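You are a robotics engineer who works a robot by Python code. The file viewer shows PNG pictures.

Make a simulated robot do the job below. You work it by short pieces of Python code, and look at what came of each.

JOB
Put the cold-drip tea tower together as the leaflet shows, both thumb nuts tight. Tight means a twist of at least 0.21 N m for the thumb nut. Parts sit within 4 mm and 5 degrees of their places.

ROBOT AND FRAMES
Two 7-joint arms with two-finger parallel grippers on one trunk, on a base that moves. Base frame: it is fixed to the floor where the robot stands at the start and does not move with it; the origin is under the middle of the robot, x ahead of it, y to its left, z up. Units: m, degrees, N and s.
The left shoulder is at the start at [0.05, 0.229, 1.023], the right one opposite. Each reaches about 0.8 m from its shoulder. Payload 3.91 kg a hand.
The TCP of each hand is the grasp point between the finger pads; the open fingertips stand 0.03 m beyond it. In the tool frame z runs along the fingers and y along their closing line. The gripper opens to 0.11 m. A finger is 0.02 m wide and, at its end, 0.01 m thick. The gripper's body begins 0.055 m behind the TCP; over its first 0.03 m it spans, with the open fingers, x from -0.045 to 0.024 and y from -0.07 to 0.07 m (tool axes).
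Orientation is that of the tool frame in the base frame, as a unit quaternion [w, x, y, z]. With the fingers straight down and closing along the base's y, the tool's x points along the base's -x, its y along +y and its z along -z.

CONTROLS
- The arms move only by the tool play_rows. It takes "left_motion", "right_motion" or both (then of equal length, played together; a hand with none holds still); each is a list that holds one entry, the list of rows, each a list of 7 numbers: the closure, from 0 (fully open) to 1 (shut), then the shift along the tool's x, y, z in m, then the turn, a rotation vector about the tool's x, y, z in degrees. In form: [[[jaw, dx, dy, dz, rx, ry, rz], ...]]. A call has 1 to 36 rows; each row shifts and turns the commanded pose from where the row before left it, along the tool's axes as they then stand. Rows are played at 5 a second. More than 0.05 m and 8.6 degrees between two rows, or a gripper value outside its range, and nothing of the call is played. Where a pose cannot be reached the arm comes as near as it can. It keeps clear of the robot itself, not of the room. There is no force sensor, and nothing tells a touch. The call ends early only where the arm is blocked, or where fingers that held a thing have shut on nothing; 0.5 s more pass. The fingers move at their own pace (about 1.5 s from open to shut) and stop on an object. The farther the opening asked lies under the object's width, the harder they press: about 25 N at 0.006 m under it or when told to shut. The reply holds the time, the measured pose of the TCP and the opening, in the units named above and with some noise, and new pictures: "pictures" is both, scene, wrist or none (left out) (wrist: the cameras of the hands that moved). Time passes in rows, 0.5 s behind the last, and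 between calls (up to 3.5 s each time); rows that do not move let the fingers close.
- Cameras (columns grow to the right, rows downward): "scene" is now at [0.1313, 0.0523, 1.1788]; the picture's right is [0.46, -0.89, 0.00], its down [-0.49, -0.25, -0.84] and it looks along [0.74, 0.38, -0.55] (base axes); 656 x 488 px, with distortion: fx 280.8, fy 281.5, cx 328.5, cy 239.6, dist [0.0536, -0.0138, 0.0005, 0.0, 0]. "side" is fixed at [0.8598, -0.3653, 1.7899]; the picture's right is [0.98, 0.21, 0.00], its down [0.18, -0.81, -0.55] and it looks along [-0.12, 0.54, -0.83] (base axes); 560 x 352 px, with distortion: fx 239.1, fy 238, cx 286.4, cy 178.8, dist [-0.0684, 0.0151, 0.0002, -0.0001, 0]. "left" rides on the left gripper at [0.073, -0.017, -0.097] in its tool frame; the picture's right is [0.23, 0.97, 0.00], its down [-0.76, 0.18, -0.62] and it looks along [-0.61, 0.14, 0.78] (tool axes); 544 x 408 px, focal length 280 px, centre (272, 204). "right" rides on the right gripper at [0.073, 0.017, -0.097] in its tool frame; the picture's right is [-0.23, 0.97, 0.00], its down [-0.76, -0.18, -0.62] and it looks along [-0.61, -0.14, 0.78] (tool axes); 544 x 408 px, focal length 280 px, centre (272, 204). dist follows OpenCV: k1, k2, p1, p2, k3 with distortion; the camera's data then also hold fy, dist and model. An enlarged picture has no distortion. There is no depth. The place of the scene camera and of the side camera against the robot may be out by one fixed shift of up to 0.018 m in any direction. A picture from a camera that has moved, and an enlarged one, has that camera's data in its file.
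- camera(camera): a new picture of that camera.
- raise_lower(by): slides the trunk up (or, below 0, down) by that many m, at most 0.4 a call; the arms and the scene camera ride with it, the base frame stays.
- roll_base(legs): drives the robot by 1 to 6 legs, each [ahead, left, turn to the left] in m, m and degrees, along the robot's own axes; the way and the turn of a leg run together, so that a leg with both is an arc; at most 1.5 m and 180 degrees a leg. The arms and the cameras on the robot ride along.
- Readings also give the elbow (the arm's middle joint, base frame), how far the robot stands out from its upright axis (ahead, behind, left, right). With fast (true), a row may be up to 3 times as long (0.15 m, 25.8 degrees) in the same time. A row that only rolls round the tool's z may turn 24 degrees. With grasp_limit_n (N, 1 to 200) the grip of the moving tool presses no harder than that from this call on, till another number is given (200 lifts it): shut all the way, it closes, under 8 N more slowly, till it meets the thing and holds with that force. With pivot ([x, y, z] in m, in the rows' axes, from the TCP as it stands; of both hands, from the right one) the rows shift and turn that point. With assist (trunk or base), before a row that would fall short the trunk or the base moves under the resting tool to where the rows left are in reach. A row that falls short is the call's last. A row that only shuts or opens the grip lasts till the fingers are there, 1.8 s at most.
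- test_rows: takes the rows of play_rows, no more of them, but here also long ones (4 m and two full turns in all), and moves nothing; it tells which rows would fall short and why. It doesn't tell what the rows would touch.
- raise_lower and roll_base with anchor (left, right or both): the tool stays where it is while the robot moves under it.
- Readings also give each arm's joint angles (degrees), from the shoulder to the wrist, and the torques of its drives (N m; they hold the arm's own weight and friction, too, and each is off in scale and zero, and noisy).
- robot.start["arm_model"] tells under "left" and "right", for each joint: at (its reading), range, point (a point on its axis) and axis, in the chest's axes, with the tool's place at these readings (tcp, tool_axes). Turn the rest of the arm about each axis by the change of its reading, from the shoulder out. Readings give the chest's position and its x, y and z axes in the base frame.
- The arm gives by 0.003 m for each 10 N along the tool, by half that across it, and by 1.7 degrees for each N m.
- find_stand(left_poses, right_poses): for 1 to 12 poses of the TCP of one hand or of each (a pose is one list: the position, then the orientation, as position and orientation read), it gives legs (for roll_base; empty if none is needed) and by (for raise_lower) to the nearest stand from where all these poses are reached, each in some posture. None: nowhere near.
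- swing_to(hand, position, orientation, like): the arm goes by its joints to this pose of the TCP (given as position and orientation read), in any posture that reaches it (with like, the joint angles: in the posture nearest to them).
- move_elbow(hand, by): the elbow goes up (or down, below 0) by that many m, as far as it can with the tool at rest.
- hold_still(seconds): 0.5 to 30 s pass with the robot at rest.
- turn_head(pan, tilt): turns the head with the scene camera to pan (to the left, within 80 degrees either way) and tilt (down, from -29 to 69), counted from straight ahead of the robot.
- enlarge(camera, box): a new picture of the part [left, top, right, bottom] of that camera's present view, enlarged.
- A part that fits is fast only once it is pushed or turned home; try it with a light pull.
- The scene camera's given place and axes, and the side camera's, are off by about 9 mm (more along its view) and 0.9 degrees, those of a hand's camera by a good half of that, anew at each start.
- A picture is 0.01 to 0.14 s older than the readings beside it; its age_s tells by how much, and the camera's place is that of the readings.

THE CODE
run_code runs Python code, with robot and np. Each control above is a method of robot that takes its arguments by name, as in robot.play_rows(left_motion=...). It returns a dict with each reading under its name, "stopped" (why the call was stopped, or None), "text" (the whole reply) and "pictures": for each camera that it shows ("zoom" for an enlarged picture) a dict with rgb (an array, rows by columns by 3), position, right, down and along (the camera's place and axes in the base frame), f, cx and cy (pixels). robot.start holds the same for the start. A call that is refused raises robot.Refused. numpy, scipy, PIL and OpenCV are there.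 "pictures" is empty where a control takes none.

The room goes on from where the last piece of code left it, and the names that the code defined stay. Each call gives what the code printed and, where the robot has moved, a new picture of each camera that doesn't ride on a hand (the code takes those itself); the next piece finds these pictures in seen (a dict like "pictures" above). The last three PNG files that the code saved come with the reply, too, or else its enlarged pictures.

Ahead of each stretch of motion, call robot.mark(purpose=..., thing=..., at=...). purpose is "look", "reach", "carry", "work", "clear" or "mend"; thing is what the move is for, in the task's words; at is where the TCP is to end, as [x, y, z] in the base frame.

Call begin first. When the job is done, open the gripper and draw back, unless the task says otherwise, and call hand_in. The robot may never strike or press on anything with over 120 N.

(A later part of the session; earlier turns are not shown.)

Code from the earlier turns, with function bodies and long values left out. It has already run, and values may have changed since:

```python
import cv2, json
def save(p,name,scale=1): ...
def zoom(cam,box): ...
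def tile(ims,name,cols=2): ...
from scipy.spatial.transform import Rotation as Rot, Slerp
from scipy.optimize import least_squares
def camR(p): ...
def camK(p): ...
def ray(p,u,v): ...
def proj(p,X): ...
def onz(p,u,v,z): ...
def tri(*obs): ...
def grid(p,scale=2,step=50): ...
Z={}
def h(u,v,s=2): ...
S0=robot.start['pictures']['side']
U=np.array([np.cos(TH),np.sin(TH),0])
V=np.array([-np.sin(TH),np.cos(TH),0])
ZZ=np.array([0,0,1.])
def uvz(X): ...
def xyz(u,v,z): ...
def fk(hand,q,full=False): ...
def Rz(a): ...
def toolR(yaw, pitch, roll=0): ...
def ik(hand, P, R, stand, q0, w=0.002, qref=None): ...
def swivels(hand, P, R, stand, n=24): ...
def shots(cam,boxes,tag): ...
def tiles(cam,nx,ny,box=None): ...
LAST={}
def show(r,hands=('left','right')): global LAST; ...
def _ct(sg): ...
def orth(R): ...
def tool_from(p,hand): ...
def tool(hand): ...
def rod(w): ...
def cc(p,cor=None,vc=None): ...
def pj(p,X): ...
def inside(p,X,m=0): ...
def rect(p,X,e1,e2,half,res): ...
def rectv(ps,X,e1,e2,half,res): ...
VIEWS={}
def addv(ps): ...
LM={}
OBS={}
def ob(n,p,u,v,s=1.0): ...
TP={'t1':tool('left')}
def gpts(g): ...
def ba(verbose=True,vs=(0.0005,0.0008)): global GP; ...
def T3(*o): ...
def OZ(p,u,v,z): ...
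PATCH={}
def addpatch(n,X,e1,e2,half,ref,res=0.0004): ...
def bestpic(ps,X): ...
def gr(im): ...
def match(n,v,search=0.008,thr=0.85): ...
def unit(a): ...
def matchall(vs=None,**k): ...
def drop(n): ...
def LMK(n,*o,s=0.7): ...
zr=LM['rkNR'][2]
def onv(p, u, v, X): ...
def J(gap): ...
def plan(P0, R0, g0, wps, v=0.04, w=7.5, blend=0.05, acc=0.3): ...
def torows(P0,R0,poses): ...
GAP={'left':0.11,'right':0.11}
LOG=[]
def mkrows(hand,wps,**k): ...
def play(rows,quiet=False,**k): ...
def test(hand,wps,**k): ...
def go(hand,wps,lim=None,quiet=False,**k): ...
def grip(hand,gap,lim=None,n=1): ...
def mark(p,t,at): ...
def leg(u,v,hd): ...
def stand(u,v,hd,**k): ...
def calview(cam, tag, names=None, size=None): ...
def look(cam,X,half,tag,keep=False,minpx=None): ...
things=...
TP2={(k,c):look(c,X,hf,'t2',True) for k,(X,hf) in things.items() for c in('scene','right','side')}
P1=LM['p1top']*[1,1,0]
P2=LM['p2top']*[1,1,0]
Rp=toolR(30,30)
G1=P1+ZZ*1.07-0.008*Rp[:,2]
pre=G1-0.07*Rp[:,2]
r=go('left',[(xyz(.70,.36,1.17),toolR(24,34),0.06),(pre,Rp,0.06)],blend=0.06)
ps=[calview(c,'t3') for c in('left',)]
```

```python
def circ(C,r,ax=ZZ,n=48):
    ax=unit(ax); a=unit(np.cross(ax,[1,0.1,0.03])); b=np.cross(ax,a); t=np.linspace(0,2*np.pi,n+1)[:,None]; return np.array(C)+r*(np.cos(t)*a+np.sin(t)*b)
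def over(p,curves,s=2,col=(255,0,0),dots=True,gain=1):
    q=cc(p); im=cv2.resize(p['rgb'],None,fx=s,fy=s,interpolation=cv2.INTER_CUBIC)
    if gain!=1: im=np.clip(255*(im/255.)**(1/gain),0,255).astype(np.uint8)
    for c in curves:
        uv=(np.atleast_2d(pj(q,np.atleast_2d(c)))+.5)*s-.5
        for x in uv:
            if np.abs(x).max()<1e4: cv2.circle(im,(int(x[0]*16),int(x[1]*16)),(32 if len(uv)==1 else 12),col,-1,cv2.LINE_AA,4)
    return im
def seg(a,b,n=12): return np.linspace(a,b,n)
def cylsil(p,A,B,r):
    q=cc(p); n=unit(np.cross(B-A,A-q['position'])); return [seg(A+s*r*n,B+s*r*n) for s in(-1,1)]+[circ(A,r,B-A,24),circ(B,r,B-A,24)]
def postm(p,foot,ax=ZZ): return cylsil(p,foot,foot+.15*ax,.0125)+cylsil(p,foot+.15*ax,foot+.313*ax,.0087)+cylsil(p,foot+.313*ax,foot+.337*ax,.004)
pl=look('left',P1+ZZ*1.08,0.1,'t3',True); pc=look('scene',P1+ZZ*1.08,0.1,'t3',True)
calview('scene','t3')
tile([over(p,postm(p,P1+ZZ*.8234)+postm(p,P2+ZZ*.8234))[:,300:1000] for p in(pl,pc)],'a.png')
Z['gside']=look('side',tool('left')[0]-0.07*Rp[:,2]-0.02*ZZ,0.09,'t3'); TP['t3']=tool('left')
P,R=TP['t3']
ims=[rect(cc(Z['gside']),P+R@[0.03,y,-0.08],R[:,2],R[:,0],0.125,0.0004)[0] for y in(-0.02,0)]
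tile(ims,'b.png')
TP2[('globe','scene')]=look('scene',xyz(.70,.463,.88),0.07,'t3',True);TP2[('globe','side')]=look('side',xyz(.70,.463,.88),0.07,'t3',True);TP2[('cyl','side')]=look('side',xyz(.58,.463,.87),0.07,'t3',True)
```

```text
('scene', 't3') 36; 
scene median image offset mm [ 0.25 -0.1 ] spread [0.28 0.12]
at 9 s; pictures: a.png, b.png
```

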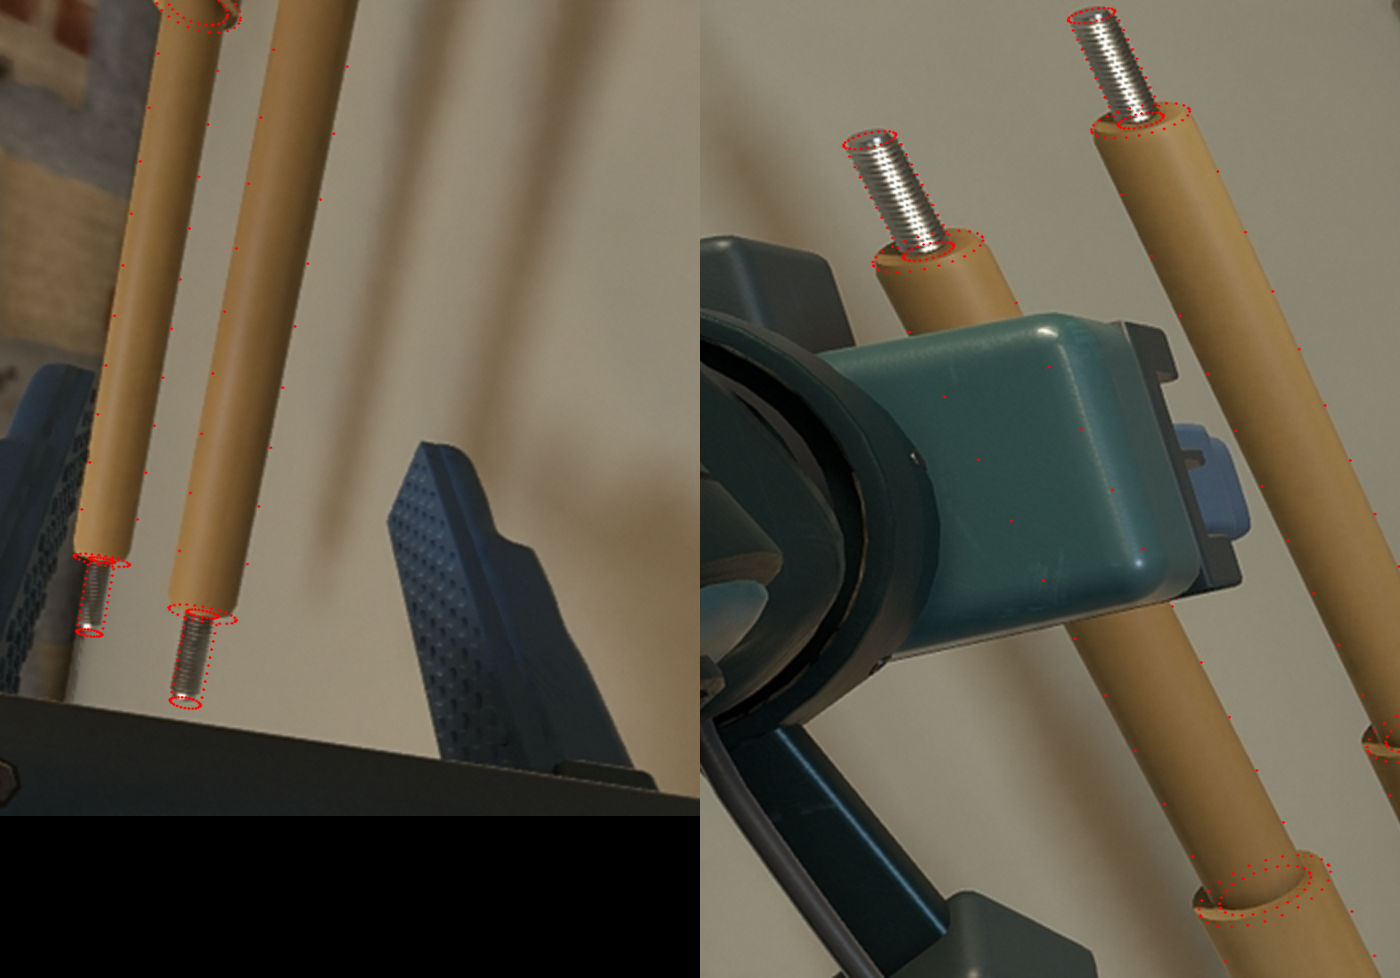

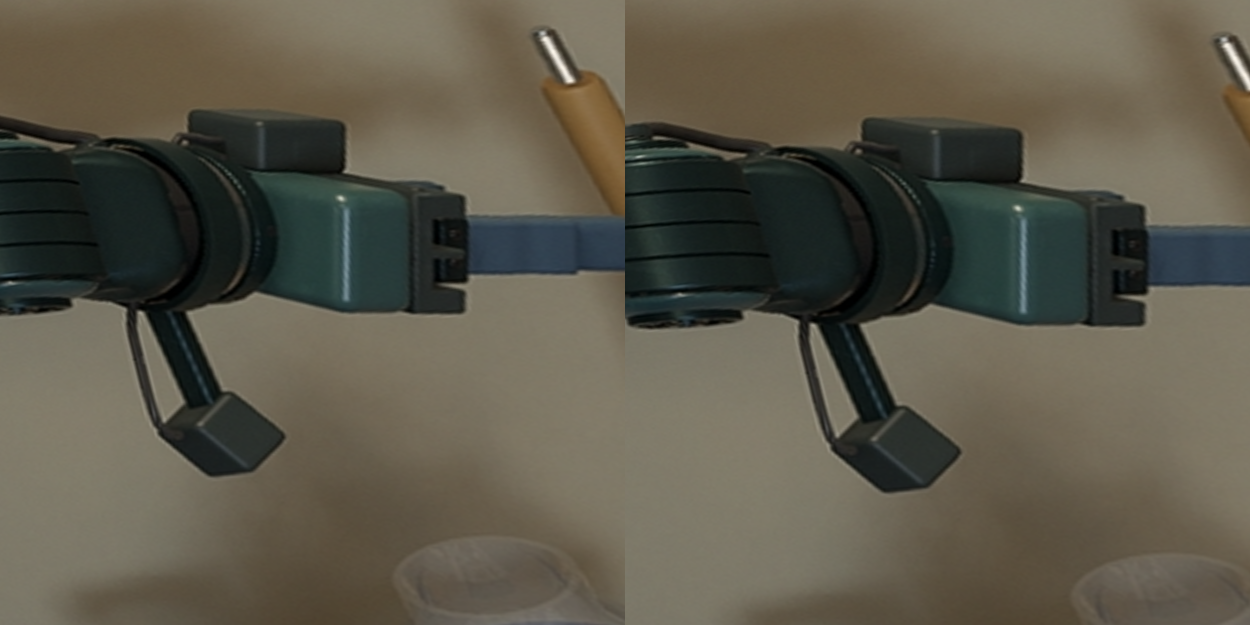

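```python
mark('reach','post',G1)
go('left',[(G1,Rp,0.04)],v=0.025)
grip('left',0.0)
P,R=tool('left'); print(uvz(P-G1)*1e3)
mark('carry','post',LM['HL']+ZZ*0.25)
go('left',[(P+ZZ*0.06,R,0.0)],v=0.012)
P,R=tool('left')
foot=P1+ZZ*(0.8234+0.06)
a=look('scene',foot-0.02*ZZ,0.04,'t4'); b=look('side',foot,0.04,'t4')
tile([over(p,postm(p,foot),gain=1.3)[:,250:1000] for p in(a,b)],'a.png')
```

```text
7 rows: every row is in reach
t 11.7 stopped: None base [0.1769, 0.0483, 6.9] chest [0.1763, 0.0475, 1.2643] out [0.421, 0.295, 0.768, 0.498]
  left uvz [0.794  0.4602 1.0749] gap 0.0404 q [112.4, 111.7, -121.1, 99.4, 23.3, -47.7, 73.1] elbow [0.362 0.436 1.215] tq [3.63, -2.77, 4.89, 0.41, -0.65, 0.32, 0.12]
  at [0.7949 0.4591 1.0727] err mm [-0.4  1.  -1.3] deg [0.05 0.02 0.06]
t 12.5 stopped: None base [0.1769, 0.0483, 6.9] chest [0.1763, 0.0475, 1.2643] out [0.421, 0.295, 0.762, 0.498]
  left uvz [0.7939 0.4601 1.075 ] gap 0.0172 q [112.3, 111.7, -121.1, 99.4, 23.3, -47.7, 73.1] elbow [0.362 0.436 1.215] tq [3.69, -2.8, 4.58, 0.16, -0.66, 0.25, 0.15]
[-0.5051  1.0638 -1.2061]
9 rows: every row is in reach
t 14.5 stopped: None base [0.1769, 0.0483, 6.9] chest [0.1763, 0.0484, 1.2642] out [0.421, 0.295, 0.762, 0.497]
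  left uvz [0.7931 0.4598 1.1353] gap 0.0171 q [112.2, 112.5, -109.9, 101.8, 32.2, -54.3, 61.6] elbow [0.355 0.437 1.22 ] tq [3.57, -3.34, 5.66, 0.41, -0.66, 0.45, 0.08]
  at [0.7938 0.4602 1.133 ] err mm [-1.   1.   0.2] deg [-0.06 -0.07  0.04]
at 15 s; pictures: scene, side, a.png
```

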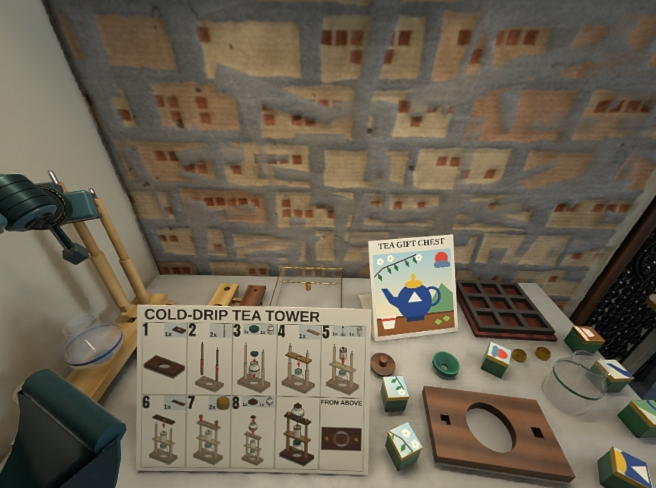

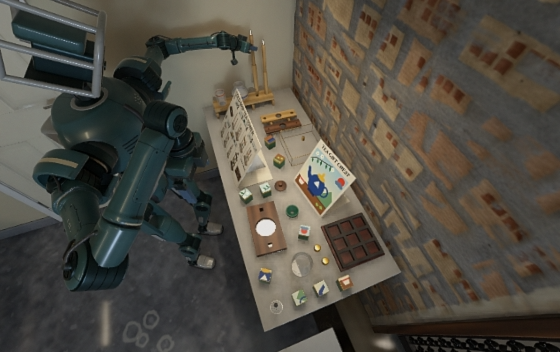

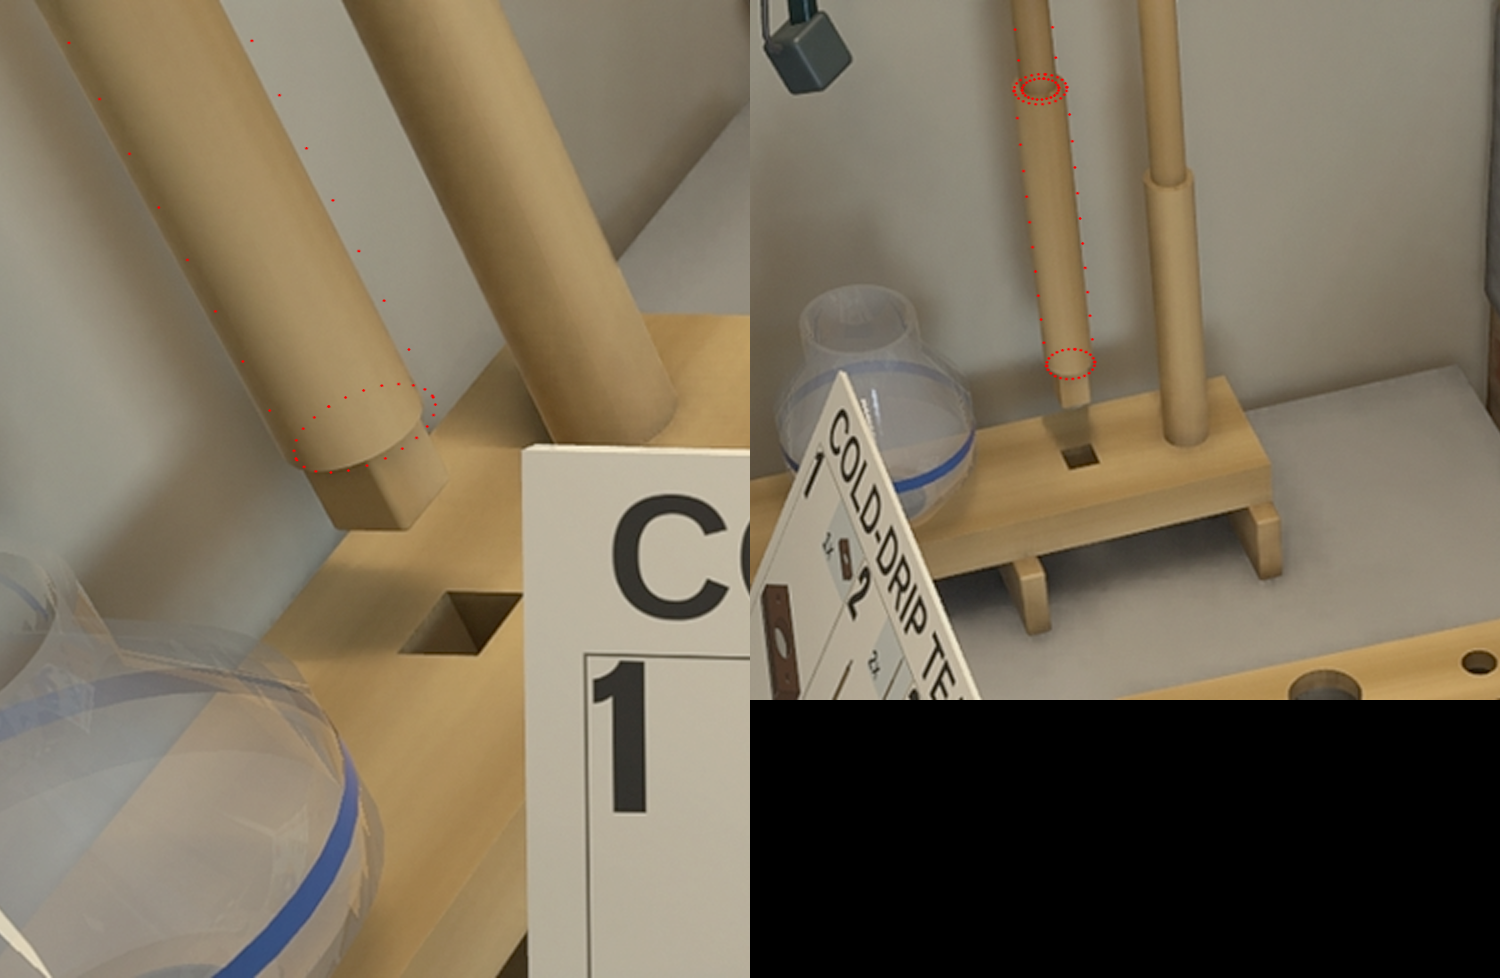

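```python
A,e=T3((a,*h(408+250,530)),(b,*h(1061-750+250,408))); print(uvz(A),e)
B,e=T3((a,*h(448+250,477)),(b,*h(1090-750+250,404))); print(uvz(B),e)
zt=(A[2]+B[2])/2
cs=[uvz(OZ(a,*h(u+250,v),zt)) for u,v in((335,529),(408,530),(448,477))]; print(cs)
print('rack hole',[uvz(OZ(a,*h(u+250,v),.8234)) for u,v in((399,653),(476,655),(520,593),(446,591))])
P,R=tool('left'); ten=xyz(*((cs[0]+cs[2])/2)); TEN=R.T@(ten-P); print('tenon in tool',TEN,uvz(ten))
ims=[rectv(VIEWS[v],LM[k],-V,-U,0.018,0.0001)[0] for k in('HL','HR') for v in (('scene','t2'),('right','t2'),('side','t2'))]
tile(ims,'a.png',3)
for k in('HL','HR','FL','FR','NL','NR'): print(k,uvz(LM[k]))
```

```text
[0.7922 0.4545 0.8633] [0.0002 0.0002]
[0.8085 0.4565 0.8611] [0.0004 0.0004]
[array([0.7928, 0.4706, 0.8622]), array([0.7931, 0.4554, 0.8622]), array([0.8079, 0.456 , 0.8622])]
rack hole [array([0.7936, 0.4723, 0.8234]), array([0.7936, 0.4556, 0.8234]), array([0.8109, 0.4563, 0.8234]), array([0.8108, 0.4726, 0.8234])]
tenon in tool [ 0.231  -0.0004  0.1415] [0.8003 0.4633 0.8622]
HL [ 0.6005 -0.286   0.7927]
HR [ 0.5867 -0.4553  0.7927]
FL [ 0.6672 -0.2612  0.7928]
FR [ 0.6484 -0.4904  0.7928]
NL [ 0.5386 -0.2509  0.7928]
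NR [ 0.5205 -0.4797  0.7927]
at 15 s; pictures: a.png
```

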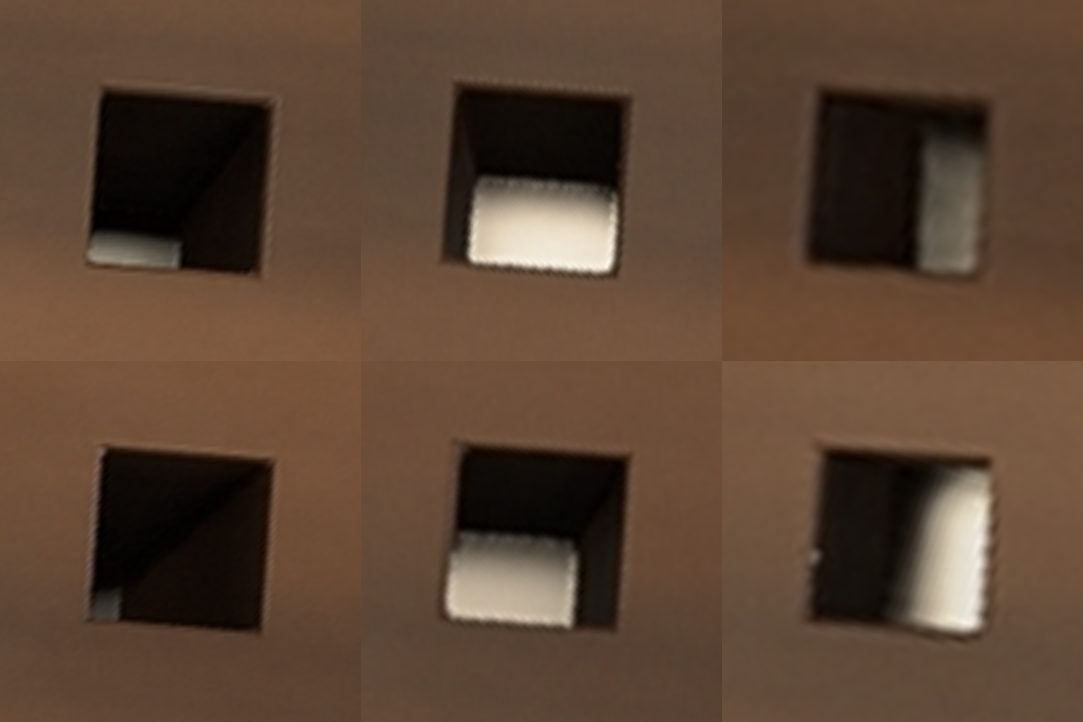

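```python
def at(X,R,off): return np.array(X)-R@off
HLp=LM['HL'].copy(); HRp=LM['HR'].copy(); BYAW=-4.66
Rh=toolR(-65.6,30)
wp=[(xyz(.80,.39,.92),toolR(26,30)),(xyz(.79,.10,.94),toolR(-18,30)),(xyz(.72,-.19,.92),toolR(-52,30)),(HLp+ZZ*0.075,Rh),(HLp+ZZ*0.010,Rh)]
wps=[(at(X,R,TEN),R,0.0) for X,R in wp]; wps[-1]+=(0.015,)
mark('carry','post',at(HLp-0.022*ZZ,Rh,TEN))
go('left',wps,blend=0.06)
def sq(C,s,yaw,n=10):
    c=[C+Rz(32+yaw)@[a*s/2,b*s/2,0] for a,b in((1,1),(1,-1),(-1,-1),(-1,1))]; return [seg(c[i],c[(i+1)%4],n) for i in range(4)]
def tenview(H,tag):
    P,R=tool('left'); t=P+R@TEN; print('tenon - hole mm',(uvz(t-H)*1e3).round(1))
    ps=[look(c,H+ZZ*0.012,0.03,tag) for c in('scene','side','right')]; ims=[]
    for p in ps:
        q=cc(p); c=pj(q,H+ZZ*0.012); s=5; im=over(p,sq(H,.0173,BYAW,2)+sq(t,.016,BYAW,2),s=s,gain=1.3); x,y=(c*s).astype(int); x0=max(0,x-225); y0=max(0,y-300); ims.append(im[y0:y0+600,x0:x0+450]); p['crop']=(x0,y0,s)
    tile(ims,'a.png',3); return ps
ps=tenview(HLp,'t5')
```

```text
28 rows: every row is in reach
t 20.4 stopped: None base [0.1769, 0.0483, 6.9] chest [0.1752, 0.0463, 1.2637] out [0.515, 0.295, 0.434, 0.498]
  left uvz [ 0.596  -0.2807  1.0777] gap 0.0171 q [87.0, 30.7, -104.7, 117.5, 18.9, -46.9, 79.6] elbow [0.628 0.145 1.244] tq [15.37, 0.25, 5.16, -0.24, -0.71, 0.22, 0.11]
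  at [ 0.5973 -0.2815  1.0764] err mm [-0.7 -2.1  2.9] deg [-0.08 -0.13 -0.19]
tenon - hole mm [-0.1 -2.5 12.9]
at 20 s; pictures: scene, side, a.png
```

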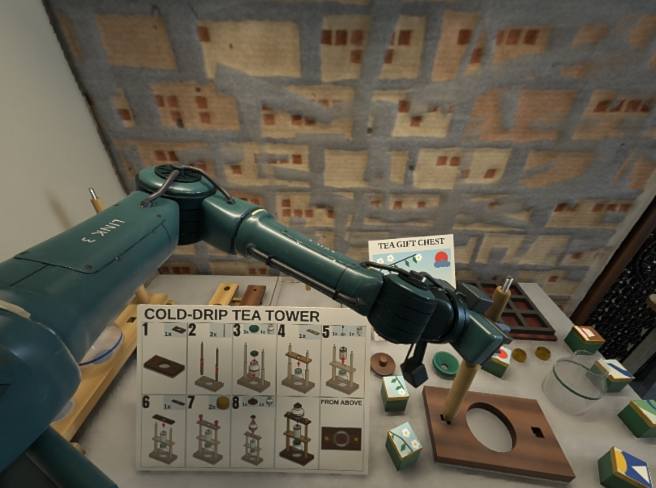

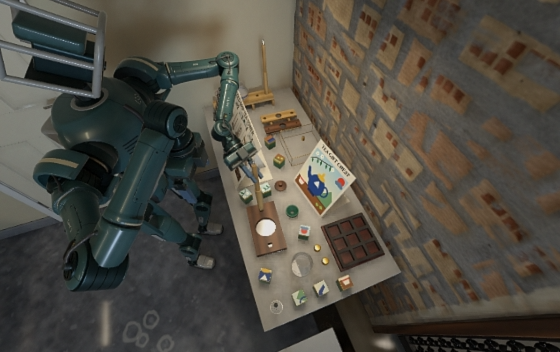

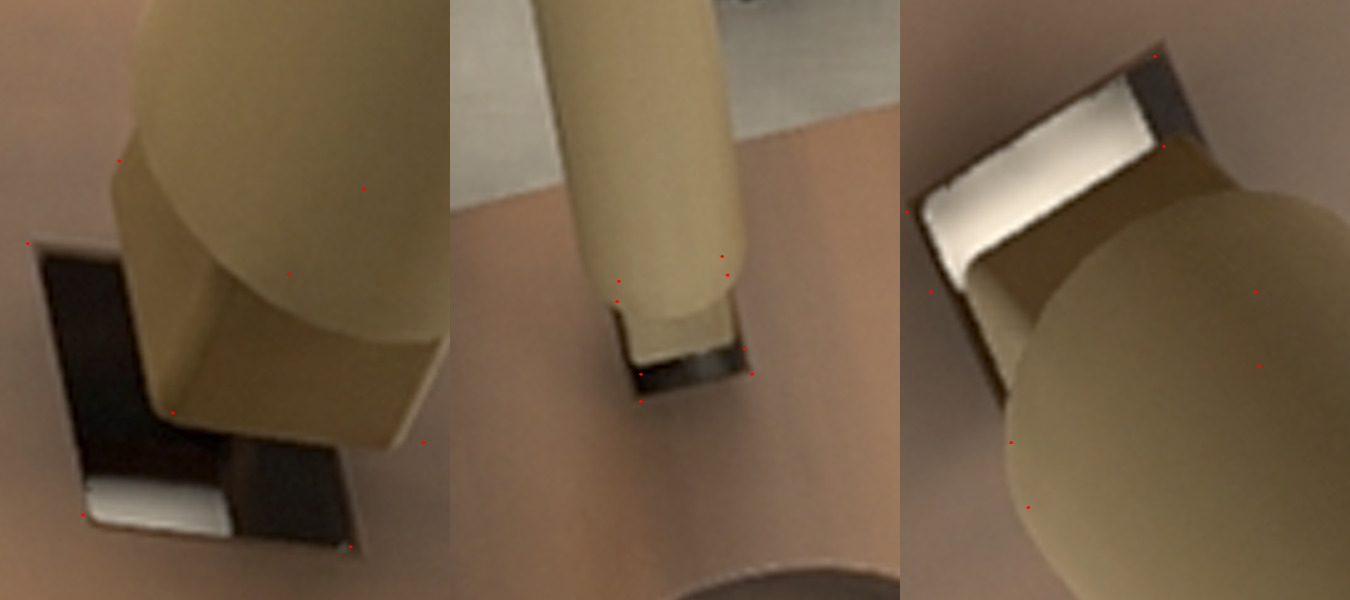

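```python
def un(p,u,v): x0,y0,s=p['crop']; return h(u+x0,v+y0,s)
def corner(C,s,yaw,a,b): return C+Rz(32+yaw)@[a*s/2,b*s/2,0]
def fitten(ps,H,hp,tp):
    offs=[np.mean([np.array(un(p,u,v))-pj(cc(p),corner(H,.0173,BYAW,a,b)) for a,b,u,v in x],0) if x else np.zeros(2) for p,x in zip(ps,hp)]
    def f(x): return np.concatenate([np.array(un(p,u,v))-o-pj(cc(p),corner(H+xyz(*x[:3])/1e3,x[4]/1e3,BYAW+x[3],a,b)) for p,o,t in zip(ps,offs,tp) for a,b,u,v in t])
    s=least_squares(f,[0,0,10,0,16]); print('du dv dz yaw size',s.x.round(2),'res',s.fun.round(1)); return s.x
x=fitten(ps,HLp,[[(1,1,33,243),(-1,1,86,526),(-1,-1,362,553)],[(-1,-1,188,399),(1,-1,302,374)],[(-1,-1,14,200),(-1,1,263,40)]],
 [[(1,1,110,185),(-1,1,155,420),(-1,-1,395,450)],[(-1,-1,186,365),(1,-1,286,343)],[(-1,-1,58,270),(-1,1,283,128)]])
ps=tenview(HLp,'t6')
P,R=tool('left'); print(uvz(P),uvz(Rot.from_matrix(R@Rh.T).as_rotvec(degrees=True)))
t=HLp+xyz(*x[:3])/1e3
a=look('scene',t+ZZ*0.34,0.04,'t6'); b=look('side',t+ZZ*0.34,0.04,'t6')
tile([over(p,postm(p,t+ZZ*0.022))[:,250:1000] for p in(a,b)],'b.png')
```

```text
du dv dz yaw size [ 0.11 -1.26 11.2  -0.24 15.11] res [ 0.1  0.6 -0.8  0.1 -0.   0.3 -1.1 -0.4 -0.8 -0.1 -0.5  1.4  0.5  0.3]
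tenon - hole mm [-0.1 -2.5 12.9]
[ 0.5973 -0.2815  1.0764] [-0.0822 -0.1279 -0.1935]
at 20 s; pictures: a.png, b.png
```

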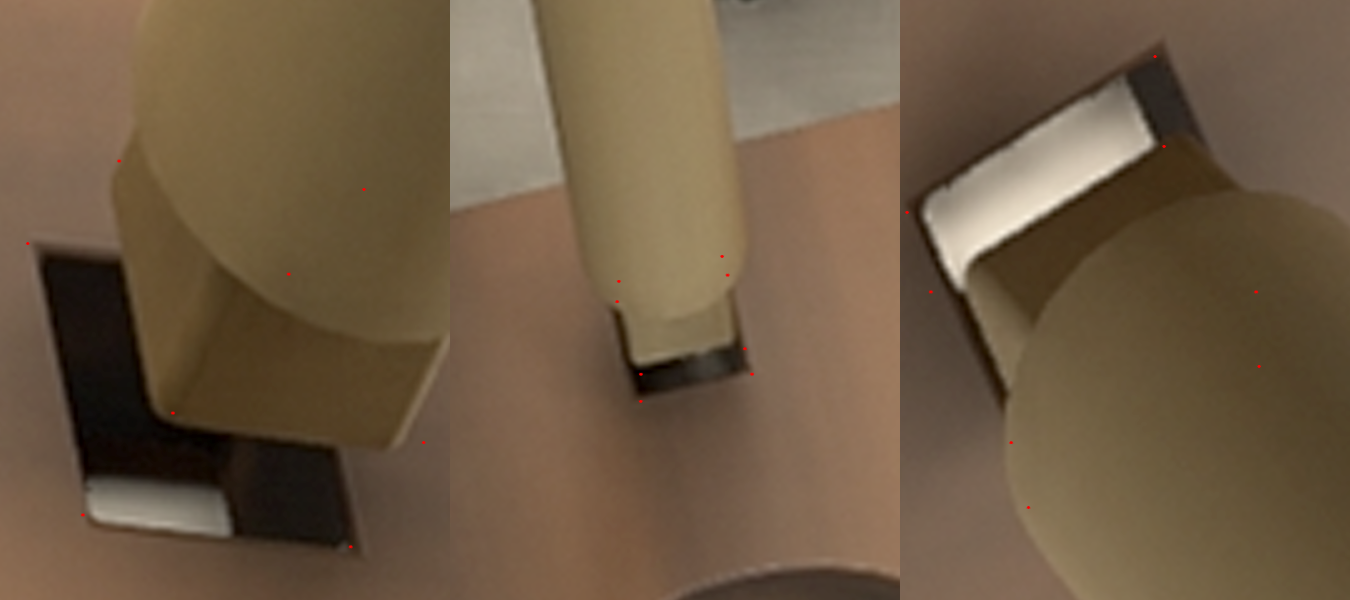

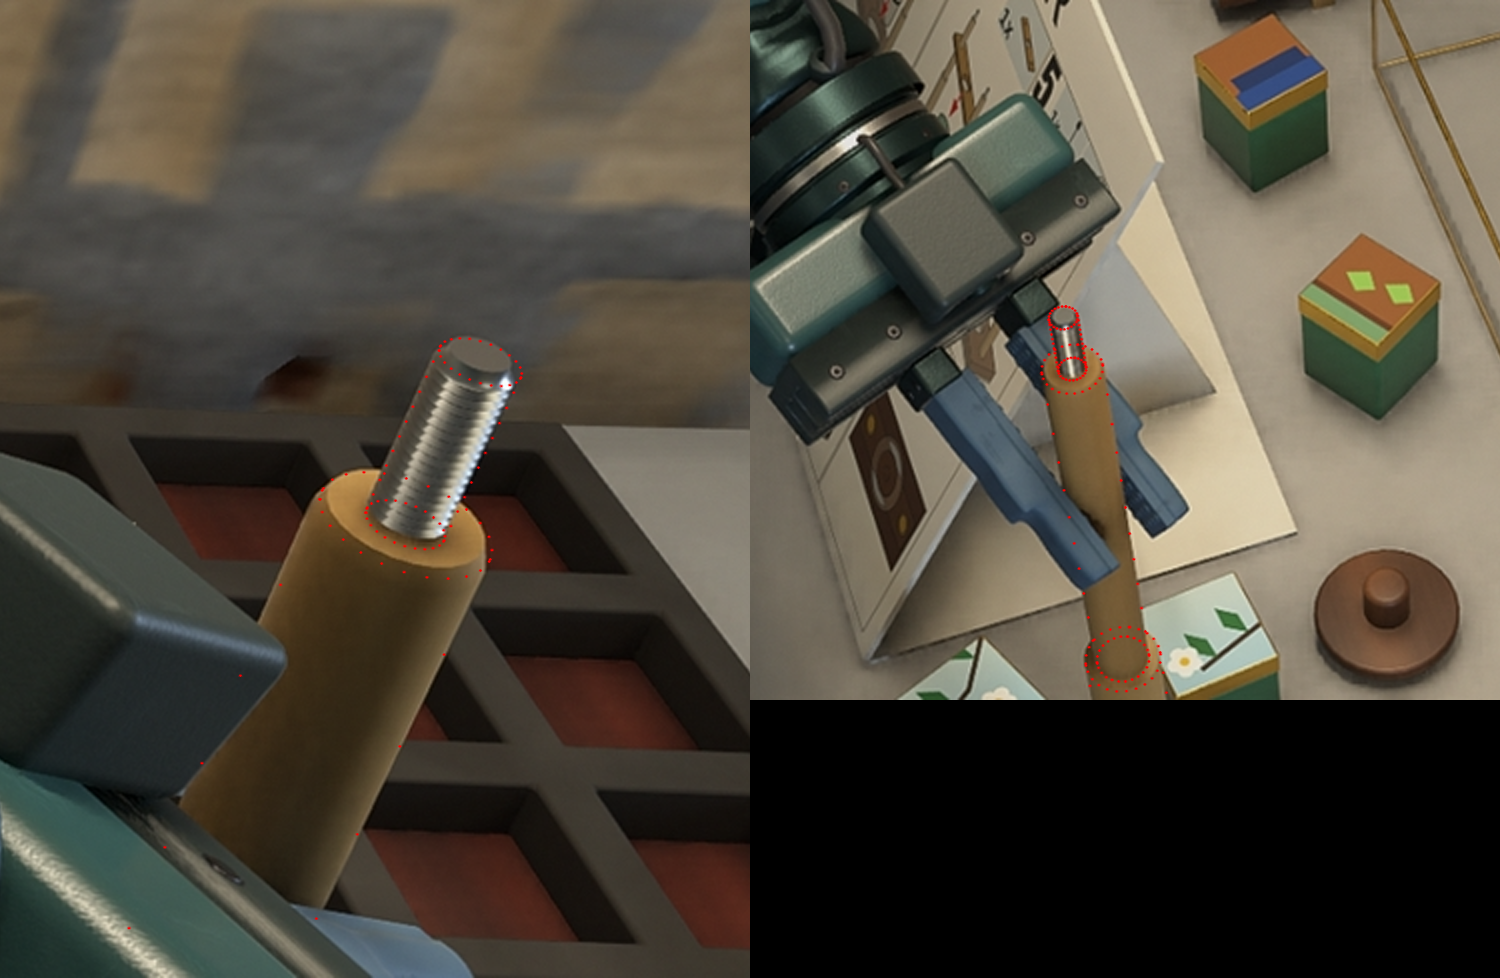

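```python
def nudge(hand,steps,gap=None,lim=None,pivot=None,quiet=False):
    # steps: (du,dv,dz in mm, rows[, rotation vector in table axes, degrees])
    P0,R0=tool(hand); P,R=P0.copy(),R0.copy(); poses=[]; g=GAP[hand] if gap is None else gap; pv=np.zeros(3) if pivot is None else np.array(pivot)
    for s in steps:
        for i in range(s[3]):
            C=P+R@pv+xyz(*s[:3])/1e3/s[3]
            if len(s)>4: R=Rot.from_rotvec(xyz(*s[4])/s[3],degrees=True).as_matrix()@R
            P=C-R@pv; poses.append((P,R,g))
    r=play({hand:torows(P0,R0,poses)},quiet=quiet,**({'grasp_limit_n':lim} if lim else {}))
    P1,R1=tool(hand); print('  moved mm',(uvz(P1+R1@pv-P0-R0@pv)*1e3).round(1),'deg',uvz(Rot.from_matrix(R1@R0.T).as_rotvec(degrees=True)).round(2),'now',uvz(P1))
    if r['stopped']: raise Exception('stopped')
    return r
P,R=tool('left'); TEN=R.T@(t-P)
nudge('left',[(-0.1,1.3,-8.5,3)],pivot=TEN)
ps=tenview(HLp,'t7')
```

```text
t 21.4 stopped: None base [0.1769, 0.0483, 6.9] chest [0.1752, 0.0463, 1.2637] out [0.513, 0.295, 0.434, 0.497]
  left uvz [ 0.5967 -0.2781  1.0687] gap 0.0171 q [85.4, 30.8, -104.9, 117.3, 17.1, -46.8, 79.8] elbow [0.626 0.147 1.236] tq [14.58, 1.02, 4.78, 0.19, -0.77, 0.34, 0.08]
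  moved mm [-0.6  2.9 -9. ] deg [0.03 0.04 0.06] now [ 0.5968 -0.2787  1.0674]
tenon - hole mm [-0.5  1.6  2.2]
at 21 s; pictures: scene, side, a.png
```

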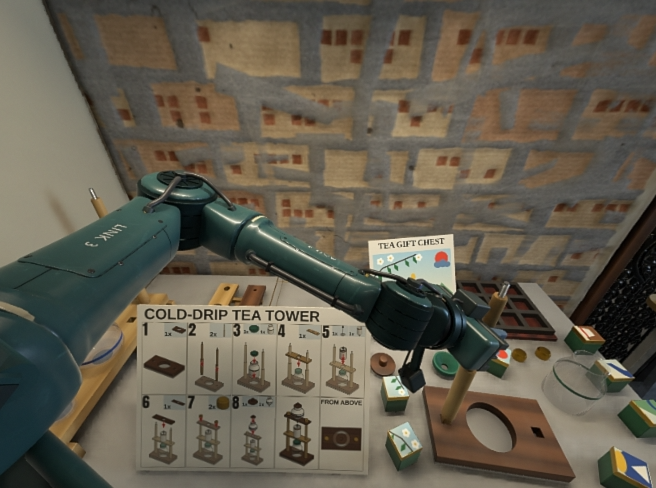

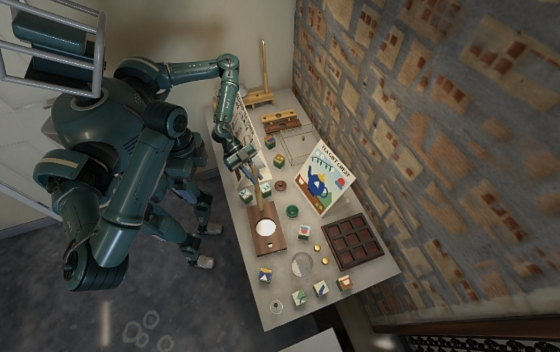

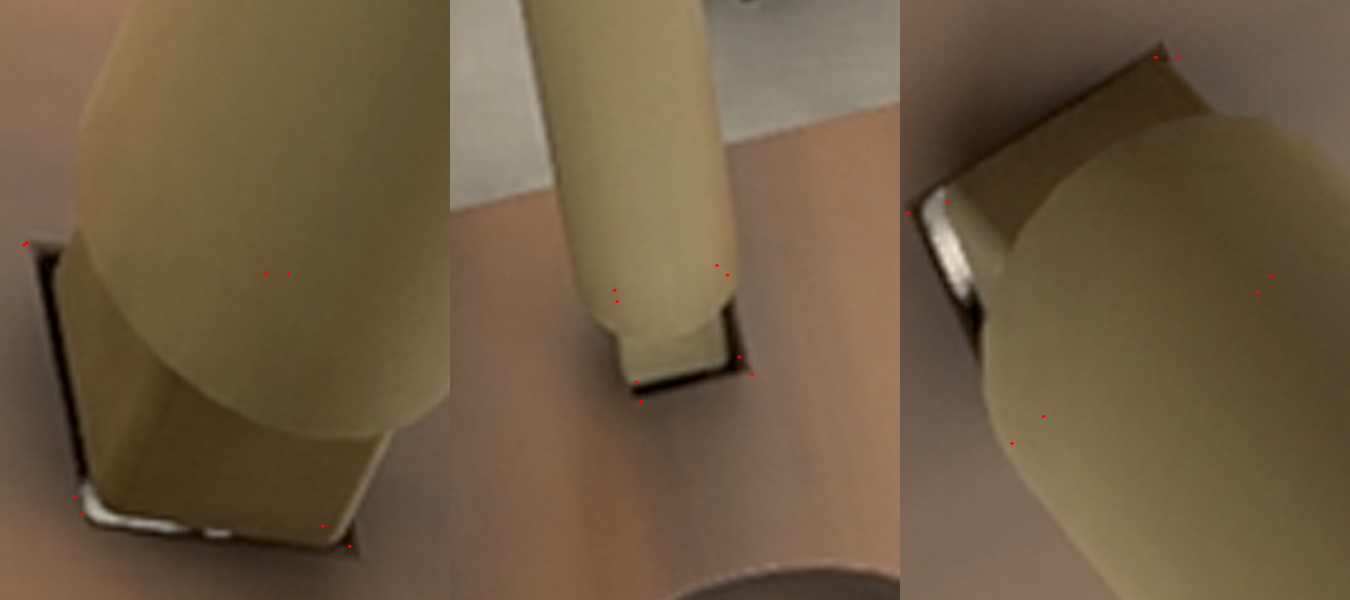

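```python
hpL=[[(1,1,33,243),(-1,1,86,526),(-1,-1,362,553)],[(-1,-1,188,399),(1,-1,302,374)],[(-1,-1,14,200),(-1,1,263,40)]]
x=fitten(ps,HLp,hpL,[[(1,1,50,275),(-1,1,93,508),(-1,-1,335,545)],[(-1,-1,178,385),(1,-1,278,366)],[(-1,-1,43,187),(-1,1,263,56)]])
```

```text
du dv dz yaw size [-1.    0.68  1.04 -1.5  15.15] res [-0.8  0.6 -0.7 -0.3  0.5  0.2 -1.4 -0.3 -1.   0.2 -0.2  0.8 -0.2  0.8]
at 21 s; pictures: none, as the robot has not moved
```

```python
nudge('left',[(0.9,-0.5,0,1),(0,0,-6,4)],pivot=TEN)
ps=tenview(HLp,'t8')
```

```text
t 22.6 stopped: None base [0.1769, 0.0483, 6.9] chest [0.1752, 0.0463, 1.2637] out [0.514, 0.295, 0.434, 0.497]
  left uvz [ 0.5973 -0.2796  1.0631] gap 0.0171 q [84.5, 30.7, -104.9, 116.9, 16.1, -46.7, 79.9] elbow [0.621 0.149 1.234] tq [14.36, 0.34, 4.71, 0.48, -0.71, 0.2, 0.11]
  moved mm [ 1.5 -1.1 -4.1] deg [-0.06 -0.07  0.  ] now [ 0.598  -0.2796  1.0633]
tenon - hole mm [ 1.   0.5 -1.9]
at 23 s; pictures: scene, side, a.png
```

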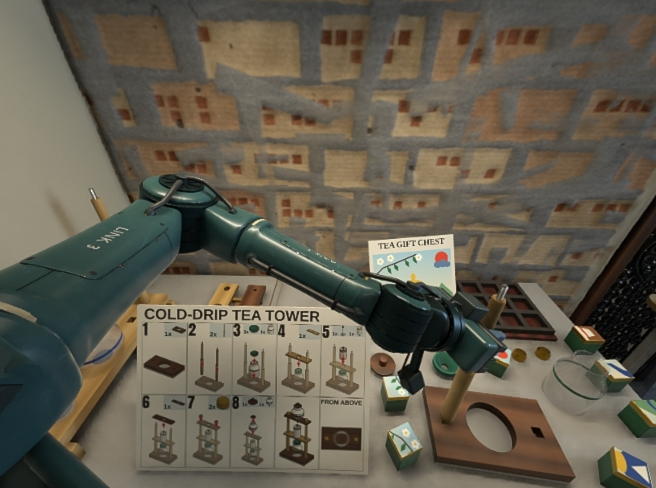

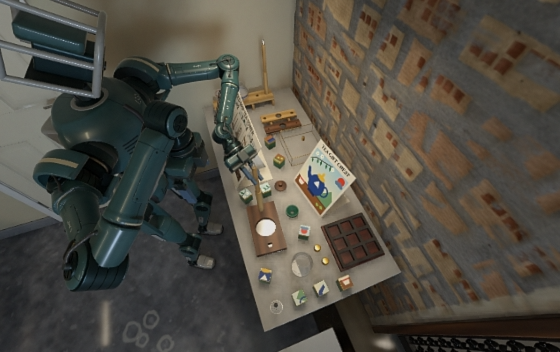

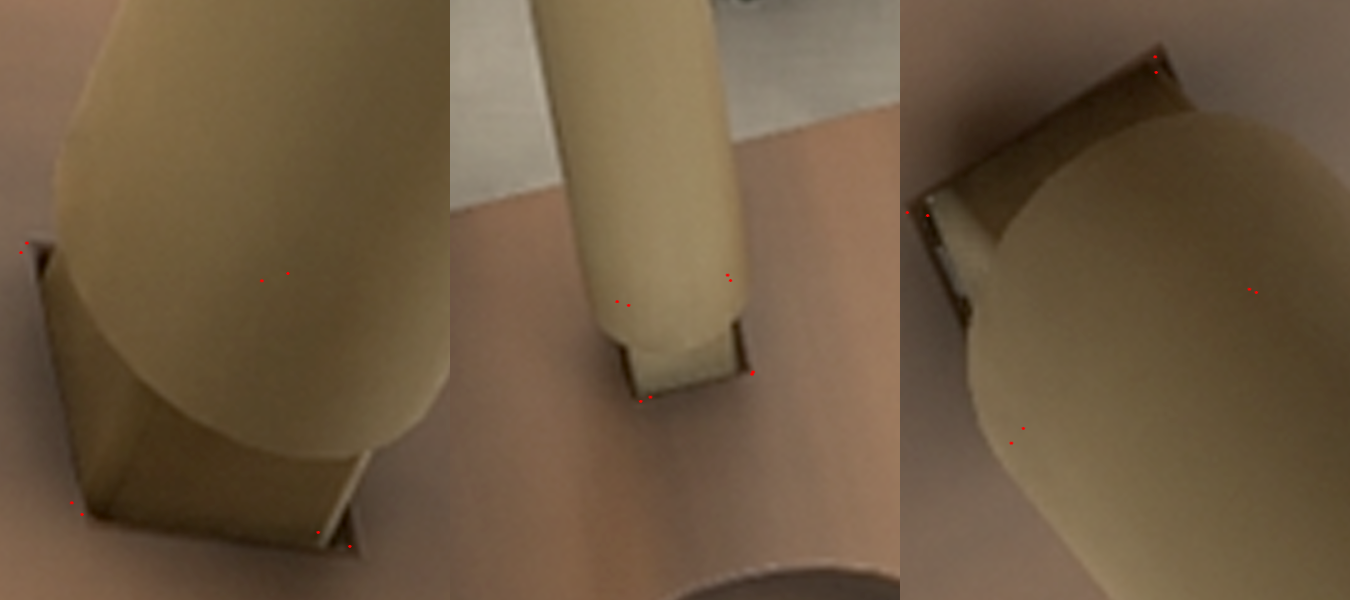

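```python
mark('work','post',at(HLp-0.022*ZZ,Rh,TEN))
nudge('left',[(0,0,-15,4),(0,0,-5.5,3)],pivot=TEN)
ps=tenview(HLp,'t9')
```

```text
t 24.3 stopped: None base [0.1769, 0.0483, 6.9] chest [0.1748, 0.0463, 1.2638] out [0.513, 0.295, 0.433, 0.497]
  left uvz [ 0.5956 -0.2793  1.0444] gap 0.0171 q [81.3, 30.5, -105.0, 115.5, 12.6, -46.2, 80.3] elbow [0.623 0.147 1.216] tq [12.19, 0.45, 3.29, 0.58, -0.27, 0.21, 0.16]
  moved mm [ -1.3   1.2 -19.6] deg [ 0.1  -0.18 -0.11] now [ 0.5958 -0.2789  1.0437]
tenon - hole mm [ -0.3   1.7 -21.5]
at 24 s; pictures: scene, side, a.png
```

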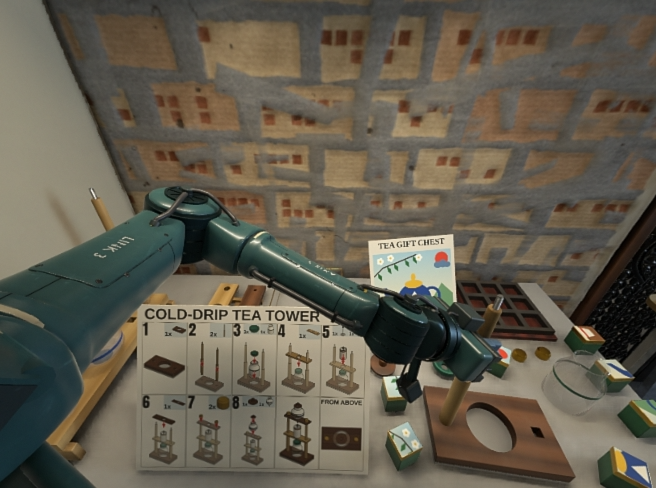

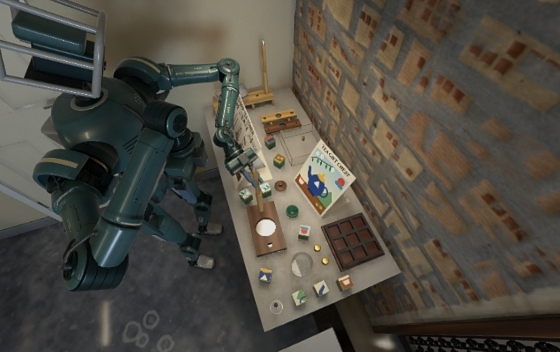

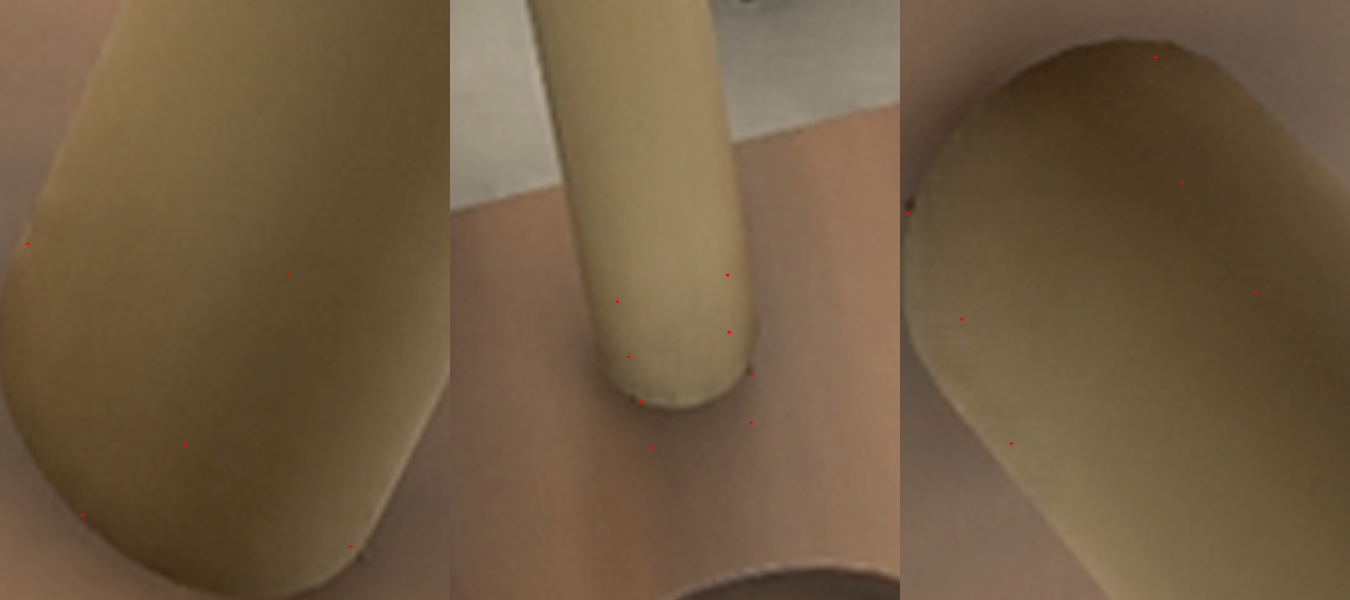

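```python
def jac(hand,q):
    P,T=fk(hand,q); Jv=[];Jw=[]
    for i in range(7):
        d=np.array(q,float); d[i]+=0.01; P1,T1=fk(hand,d); Jv.append((P1-P)/np.radians(.01)); Jw.append(Rot.from_matrix(orth(T1@T.T)).as_rotvec()/np.radians(.01))
    return np.array(Jv),np.array(Jw)
TSG=np.array([.4,.4,.25,.3,.07,.08,.04])
def force(hand,r,r0):
    Jv,Jw=jac(hand,r[hand+'_joint angles']); d=np.array(r[hand+'_joint torques'])-np.array(r0[hand+'_joint torques'])
    A=np.c_[Jv,Jw]/TSG[:,None]; x=np.linalg.lstsq(np.r_[A,np.diag([.03]*3+[2]*3)],np.r_[d/TSG,np.zeros(6)],rcond=None)[0]; Rc=np.array(r['chest axes']).T
    print('  hand pushes (N, uvz)',uvz(Rc@x[:3]).round(1),'twist',uvz(Rc@x[3:]).round(2)); return uvz(Rc@x[:3])
r0=LOG[-2]; force('left',LOG[-1],r0)
tipL=HLp+ZZ*0.337
i0=look('scene',tipL,0.02,'t9')
r=nudge('left',[(0,0,-4,3)],pivot=TEN); force('left',r,r0); i1=look('scene',tipL,0.02,'t10')
r=nudge('left',[(0,0,7,4)],pivot=TEN); force('left',r,r0); i2=look('scene',tipL,0.02,'t11')
def crop(p,X,curves=(),s=3,w=450,hh=450,gain=1.2):
    im=over(p,curves,s=s,gain=gain); x,y=(pj(cc(p),X)*s).astype(int); x0=int(np.clip(x-w//2,0,max(0,im.shape[1]-w))); y0=int(np.clip(y-hh//2,0,max(0,im.shape[0]-hh))); p['crop']=(x0,y0,s); return im[y0:y0+hh,x0:x0+w]
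tile([crop(p,tipL-0.012*ZZ,postm(p,HLp)) for p in(i0,i1,i2)],'b.png',3)
ps=tenview(HLp,'t11')
```

```text
hand pushes (N, uvz) [-0.8  0.6 -3.6] twist [-0.14 -0.    0.01]
t 25.2 stopped: None base [0.1769, 0.0483, 6.9] chest [0.1745, 0.048, 1.2628] out [0.513, 0.295, 0.433, 0.497]
  left uvz [ 0.5963 -0.2796  1.0438] gap 0.0171 q [80.8, 30.5, -104.7, 115.2, 12.0, -45.9, 80.3] elbow [0.622 0.148 1.214] tq [8.09, 0.9, 0.51, -0.4, 0.72, 0.11, 0.17]
  moved mm [ 1.6 -3.4  0.2] deg [-0.41 -0.11 -0.17] now [ 0.5969 -0.2803  1.0439]
  hand pushes (N, uvz) [  0.4  -0.9 -11.4] twist [ 0.01  0.2  -0.16]
t 26.0 stopped: None base [0.1769, 0.0483, 6.9] chest [0.1747, 0.0479, 1.2623] out [0.513, 0.295, 0.434, 0.497]
  left uvz [ 0.596  -0.2794  1.0435] gap 0.0171 q [80.9, 30.8, -104.6, 115.6, 12.3, -46.0, 80.2] elbow [0.622 0.145 1.215] tq [13.76, 0.92, 3.28, 0.48, -0.23, 0.09, 0.06]
  moved mm [-0.8  1.5  0.1] deg [0.08 0.11 0.15] now [ 0.5966 -0.2792  1.044 ]
  hand pushes (N, uvz) [ 0.1  2.3 -1.4] twist [ 0.24  0.17 -0.2 ]
tenon - hole mm [  0.4  -0.2 -21.2]
at 26 s; pictures: scene, side, b.png, a.png
```

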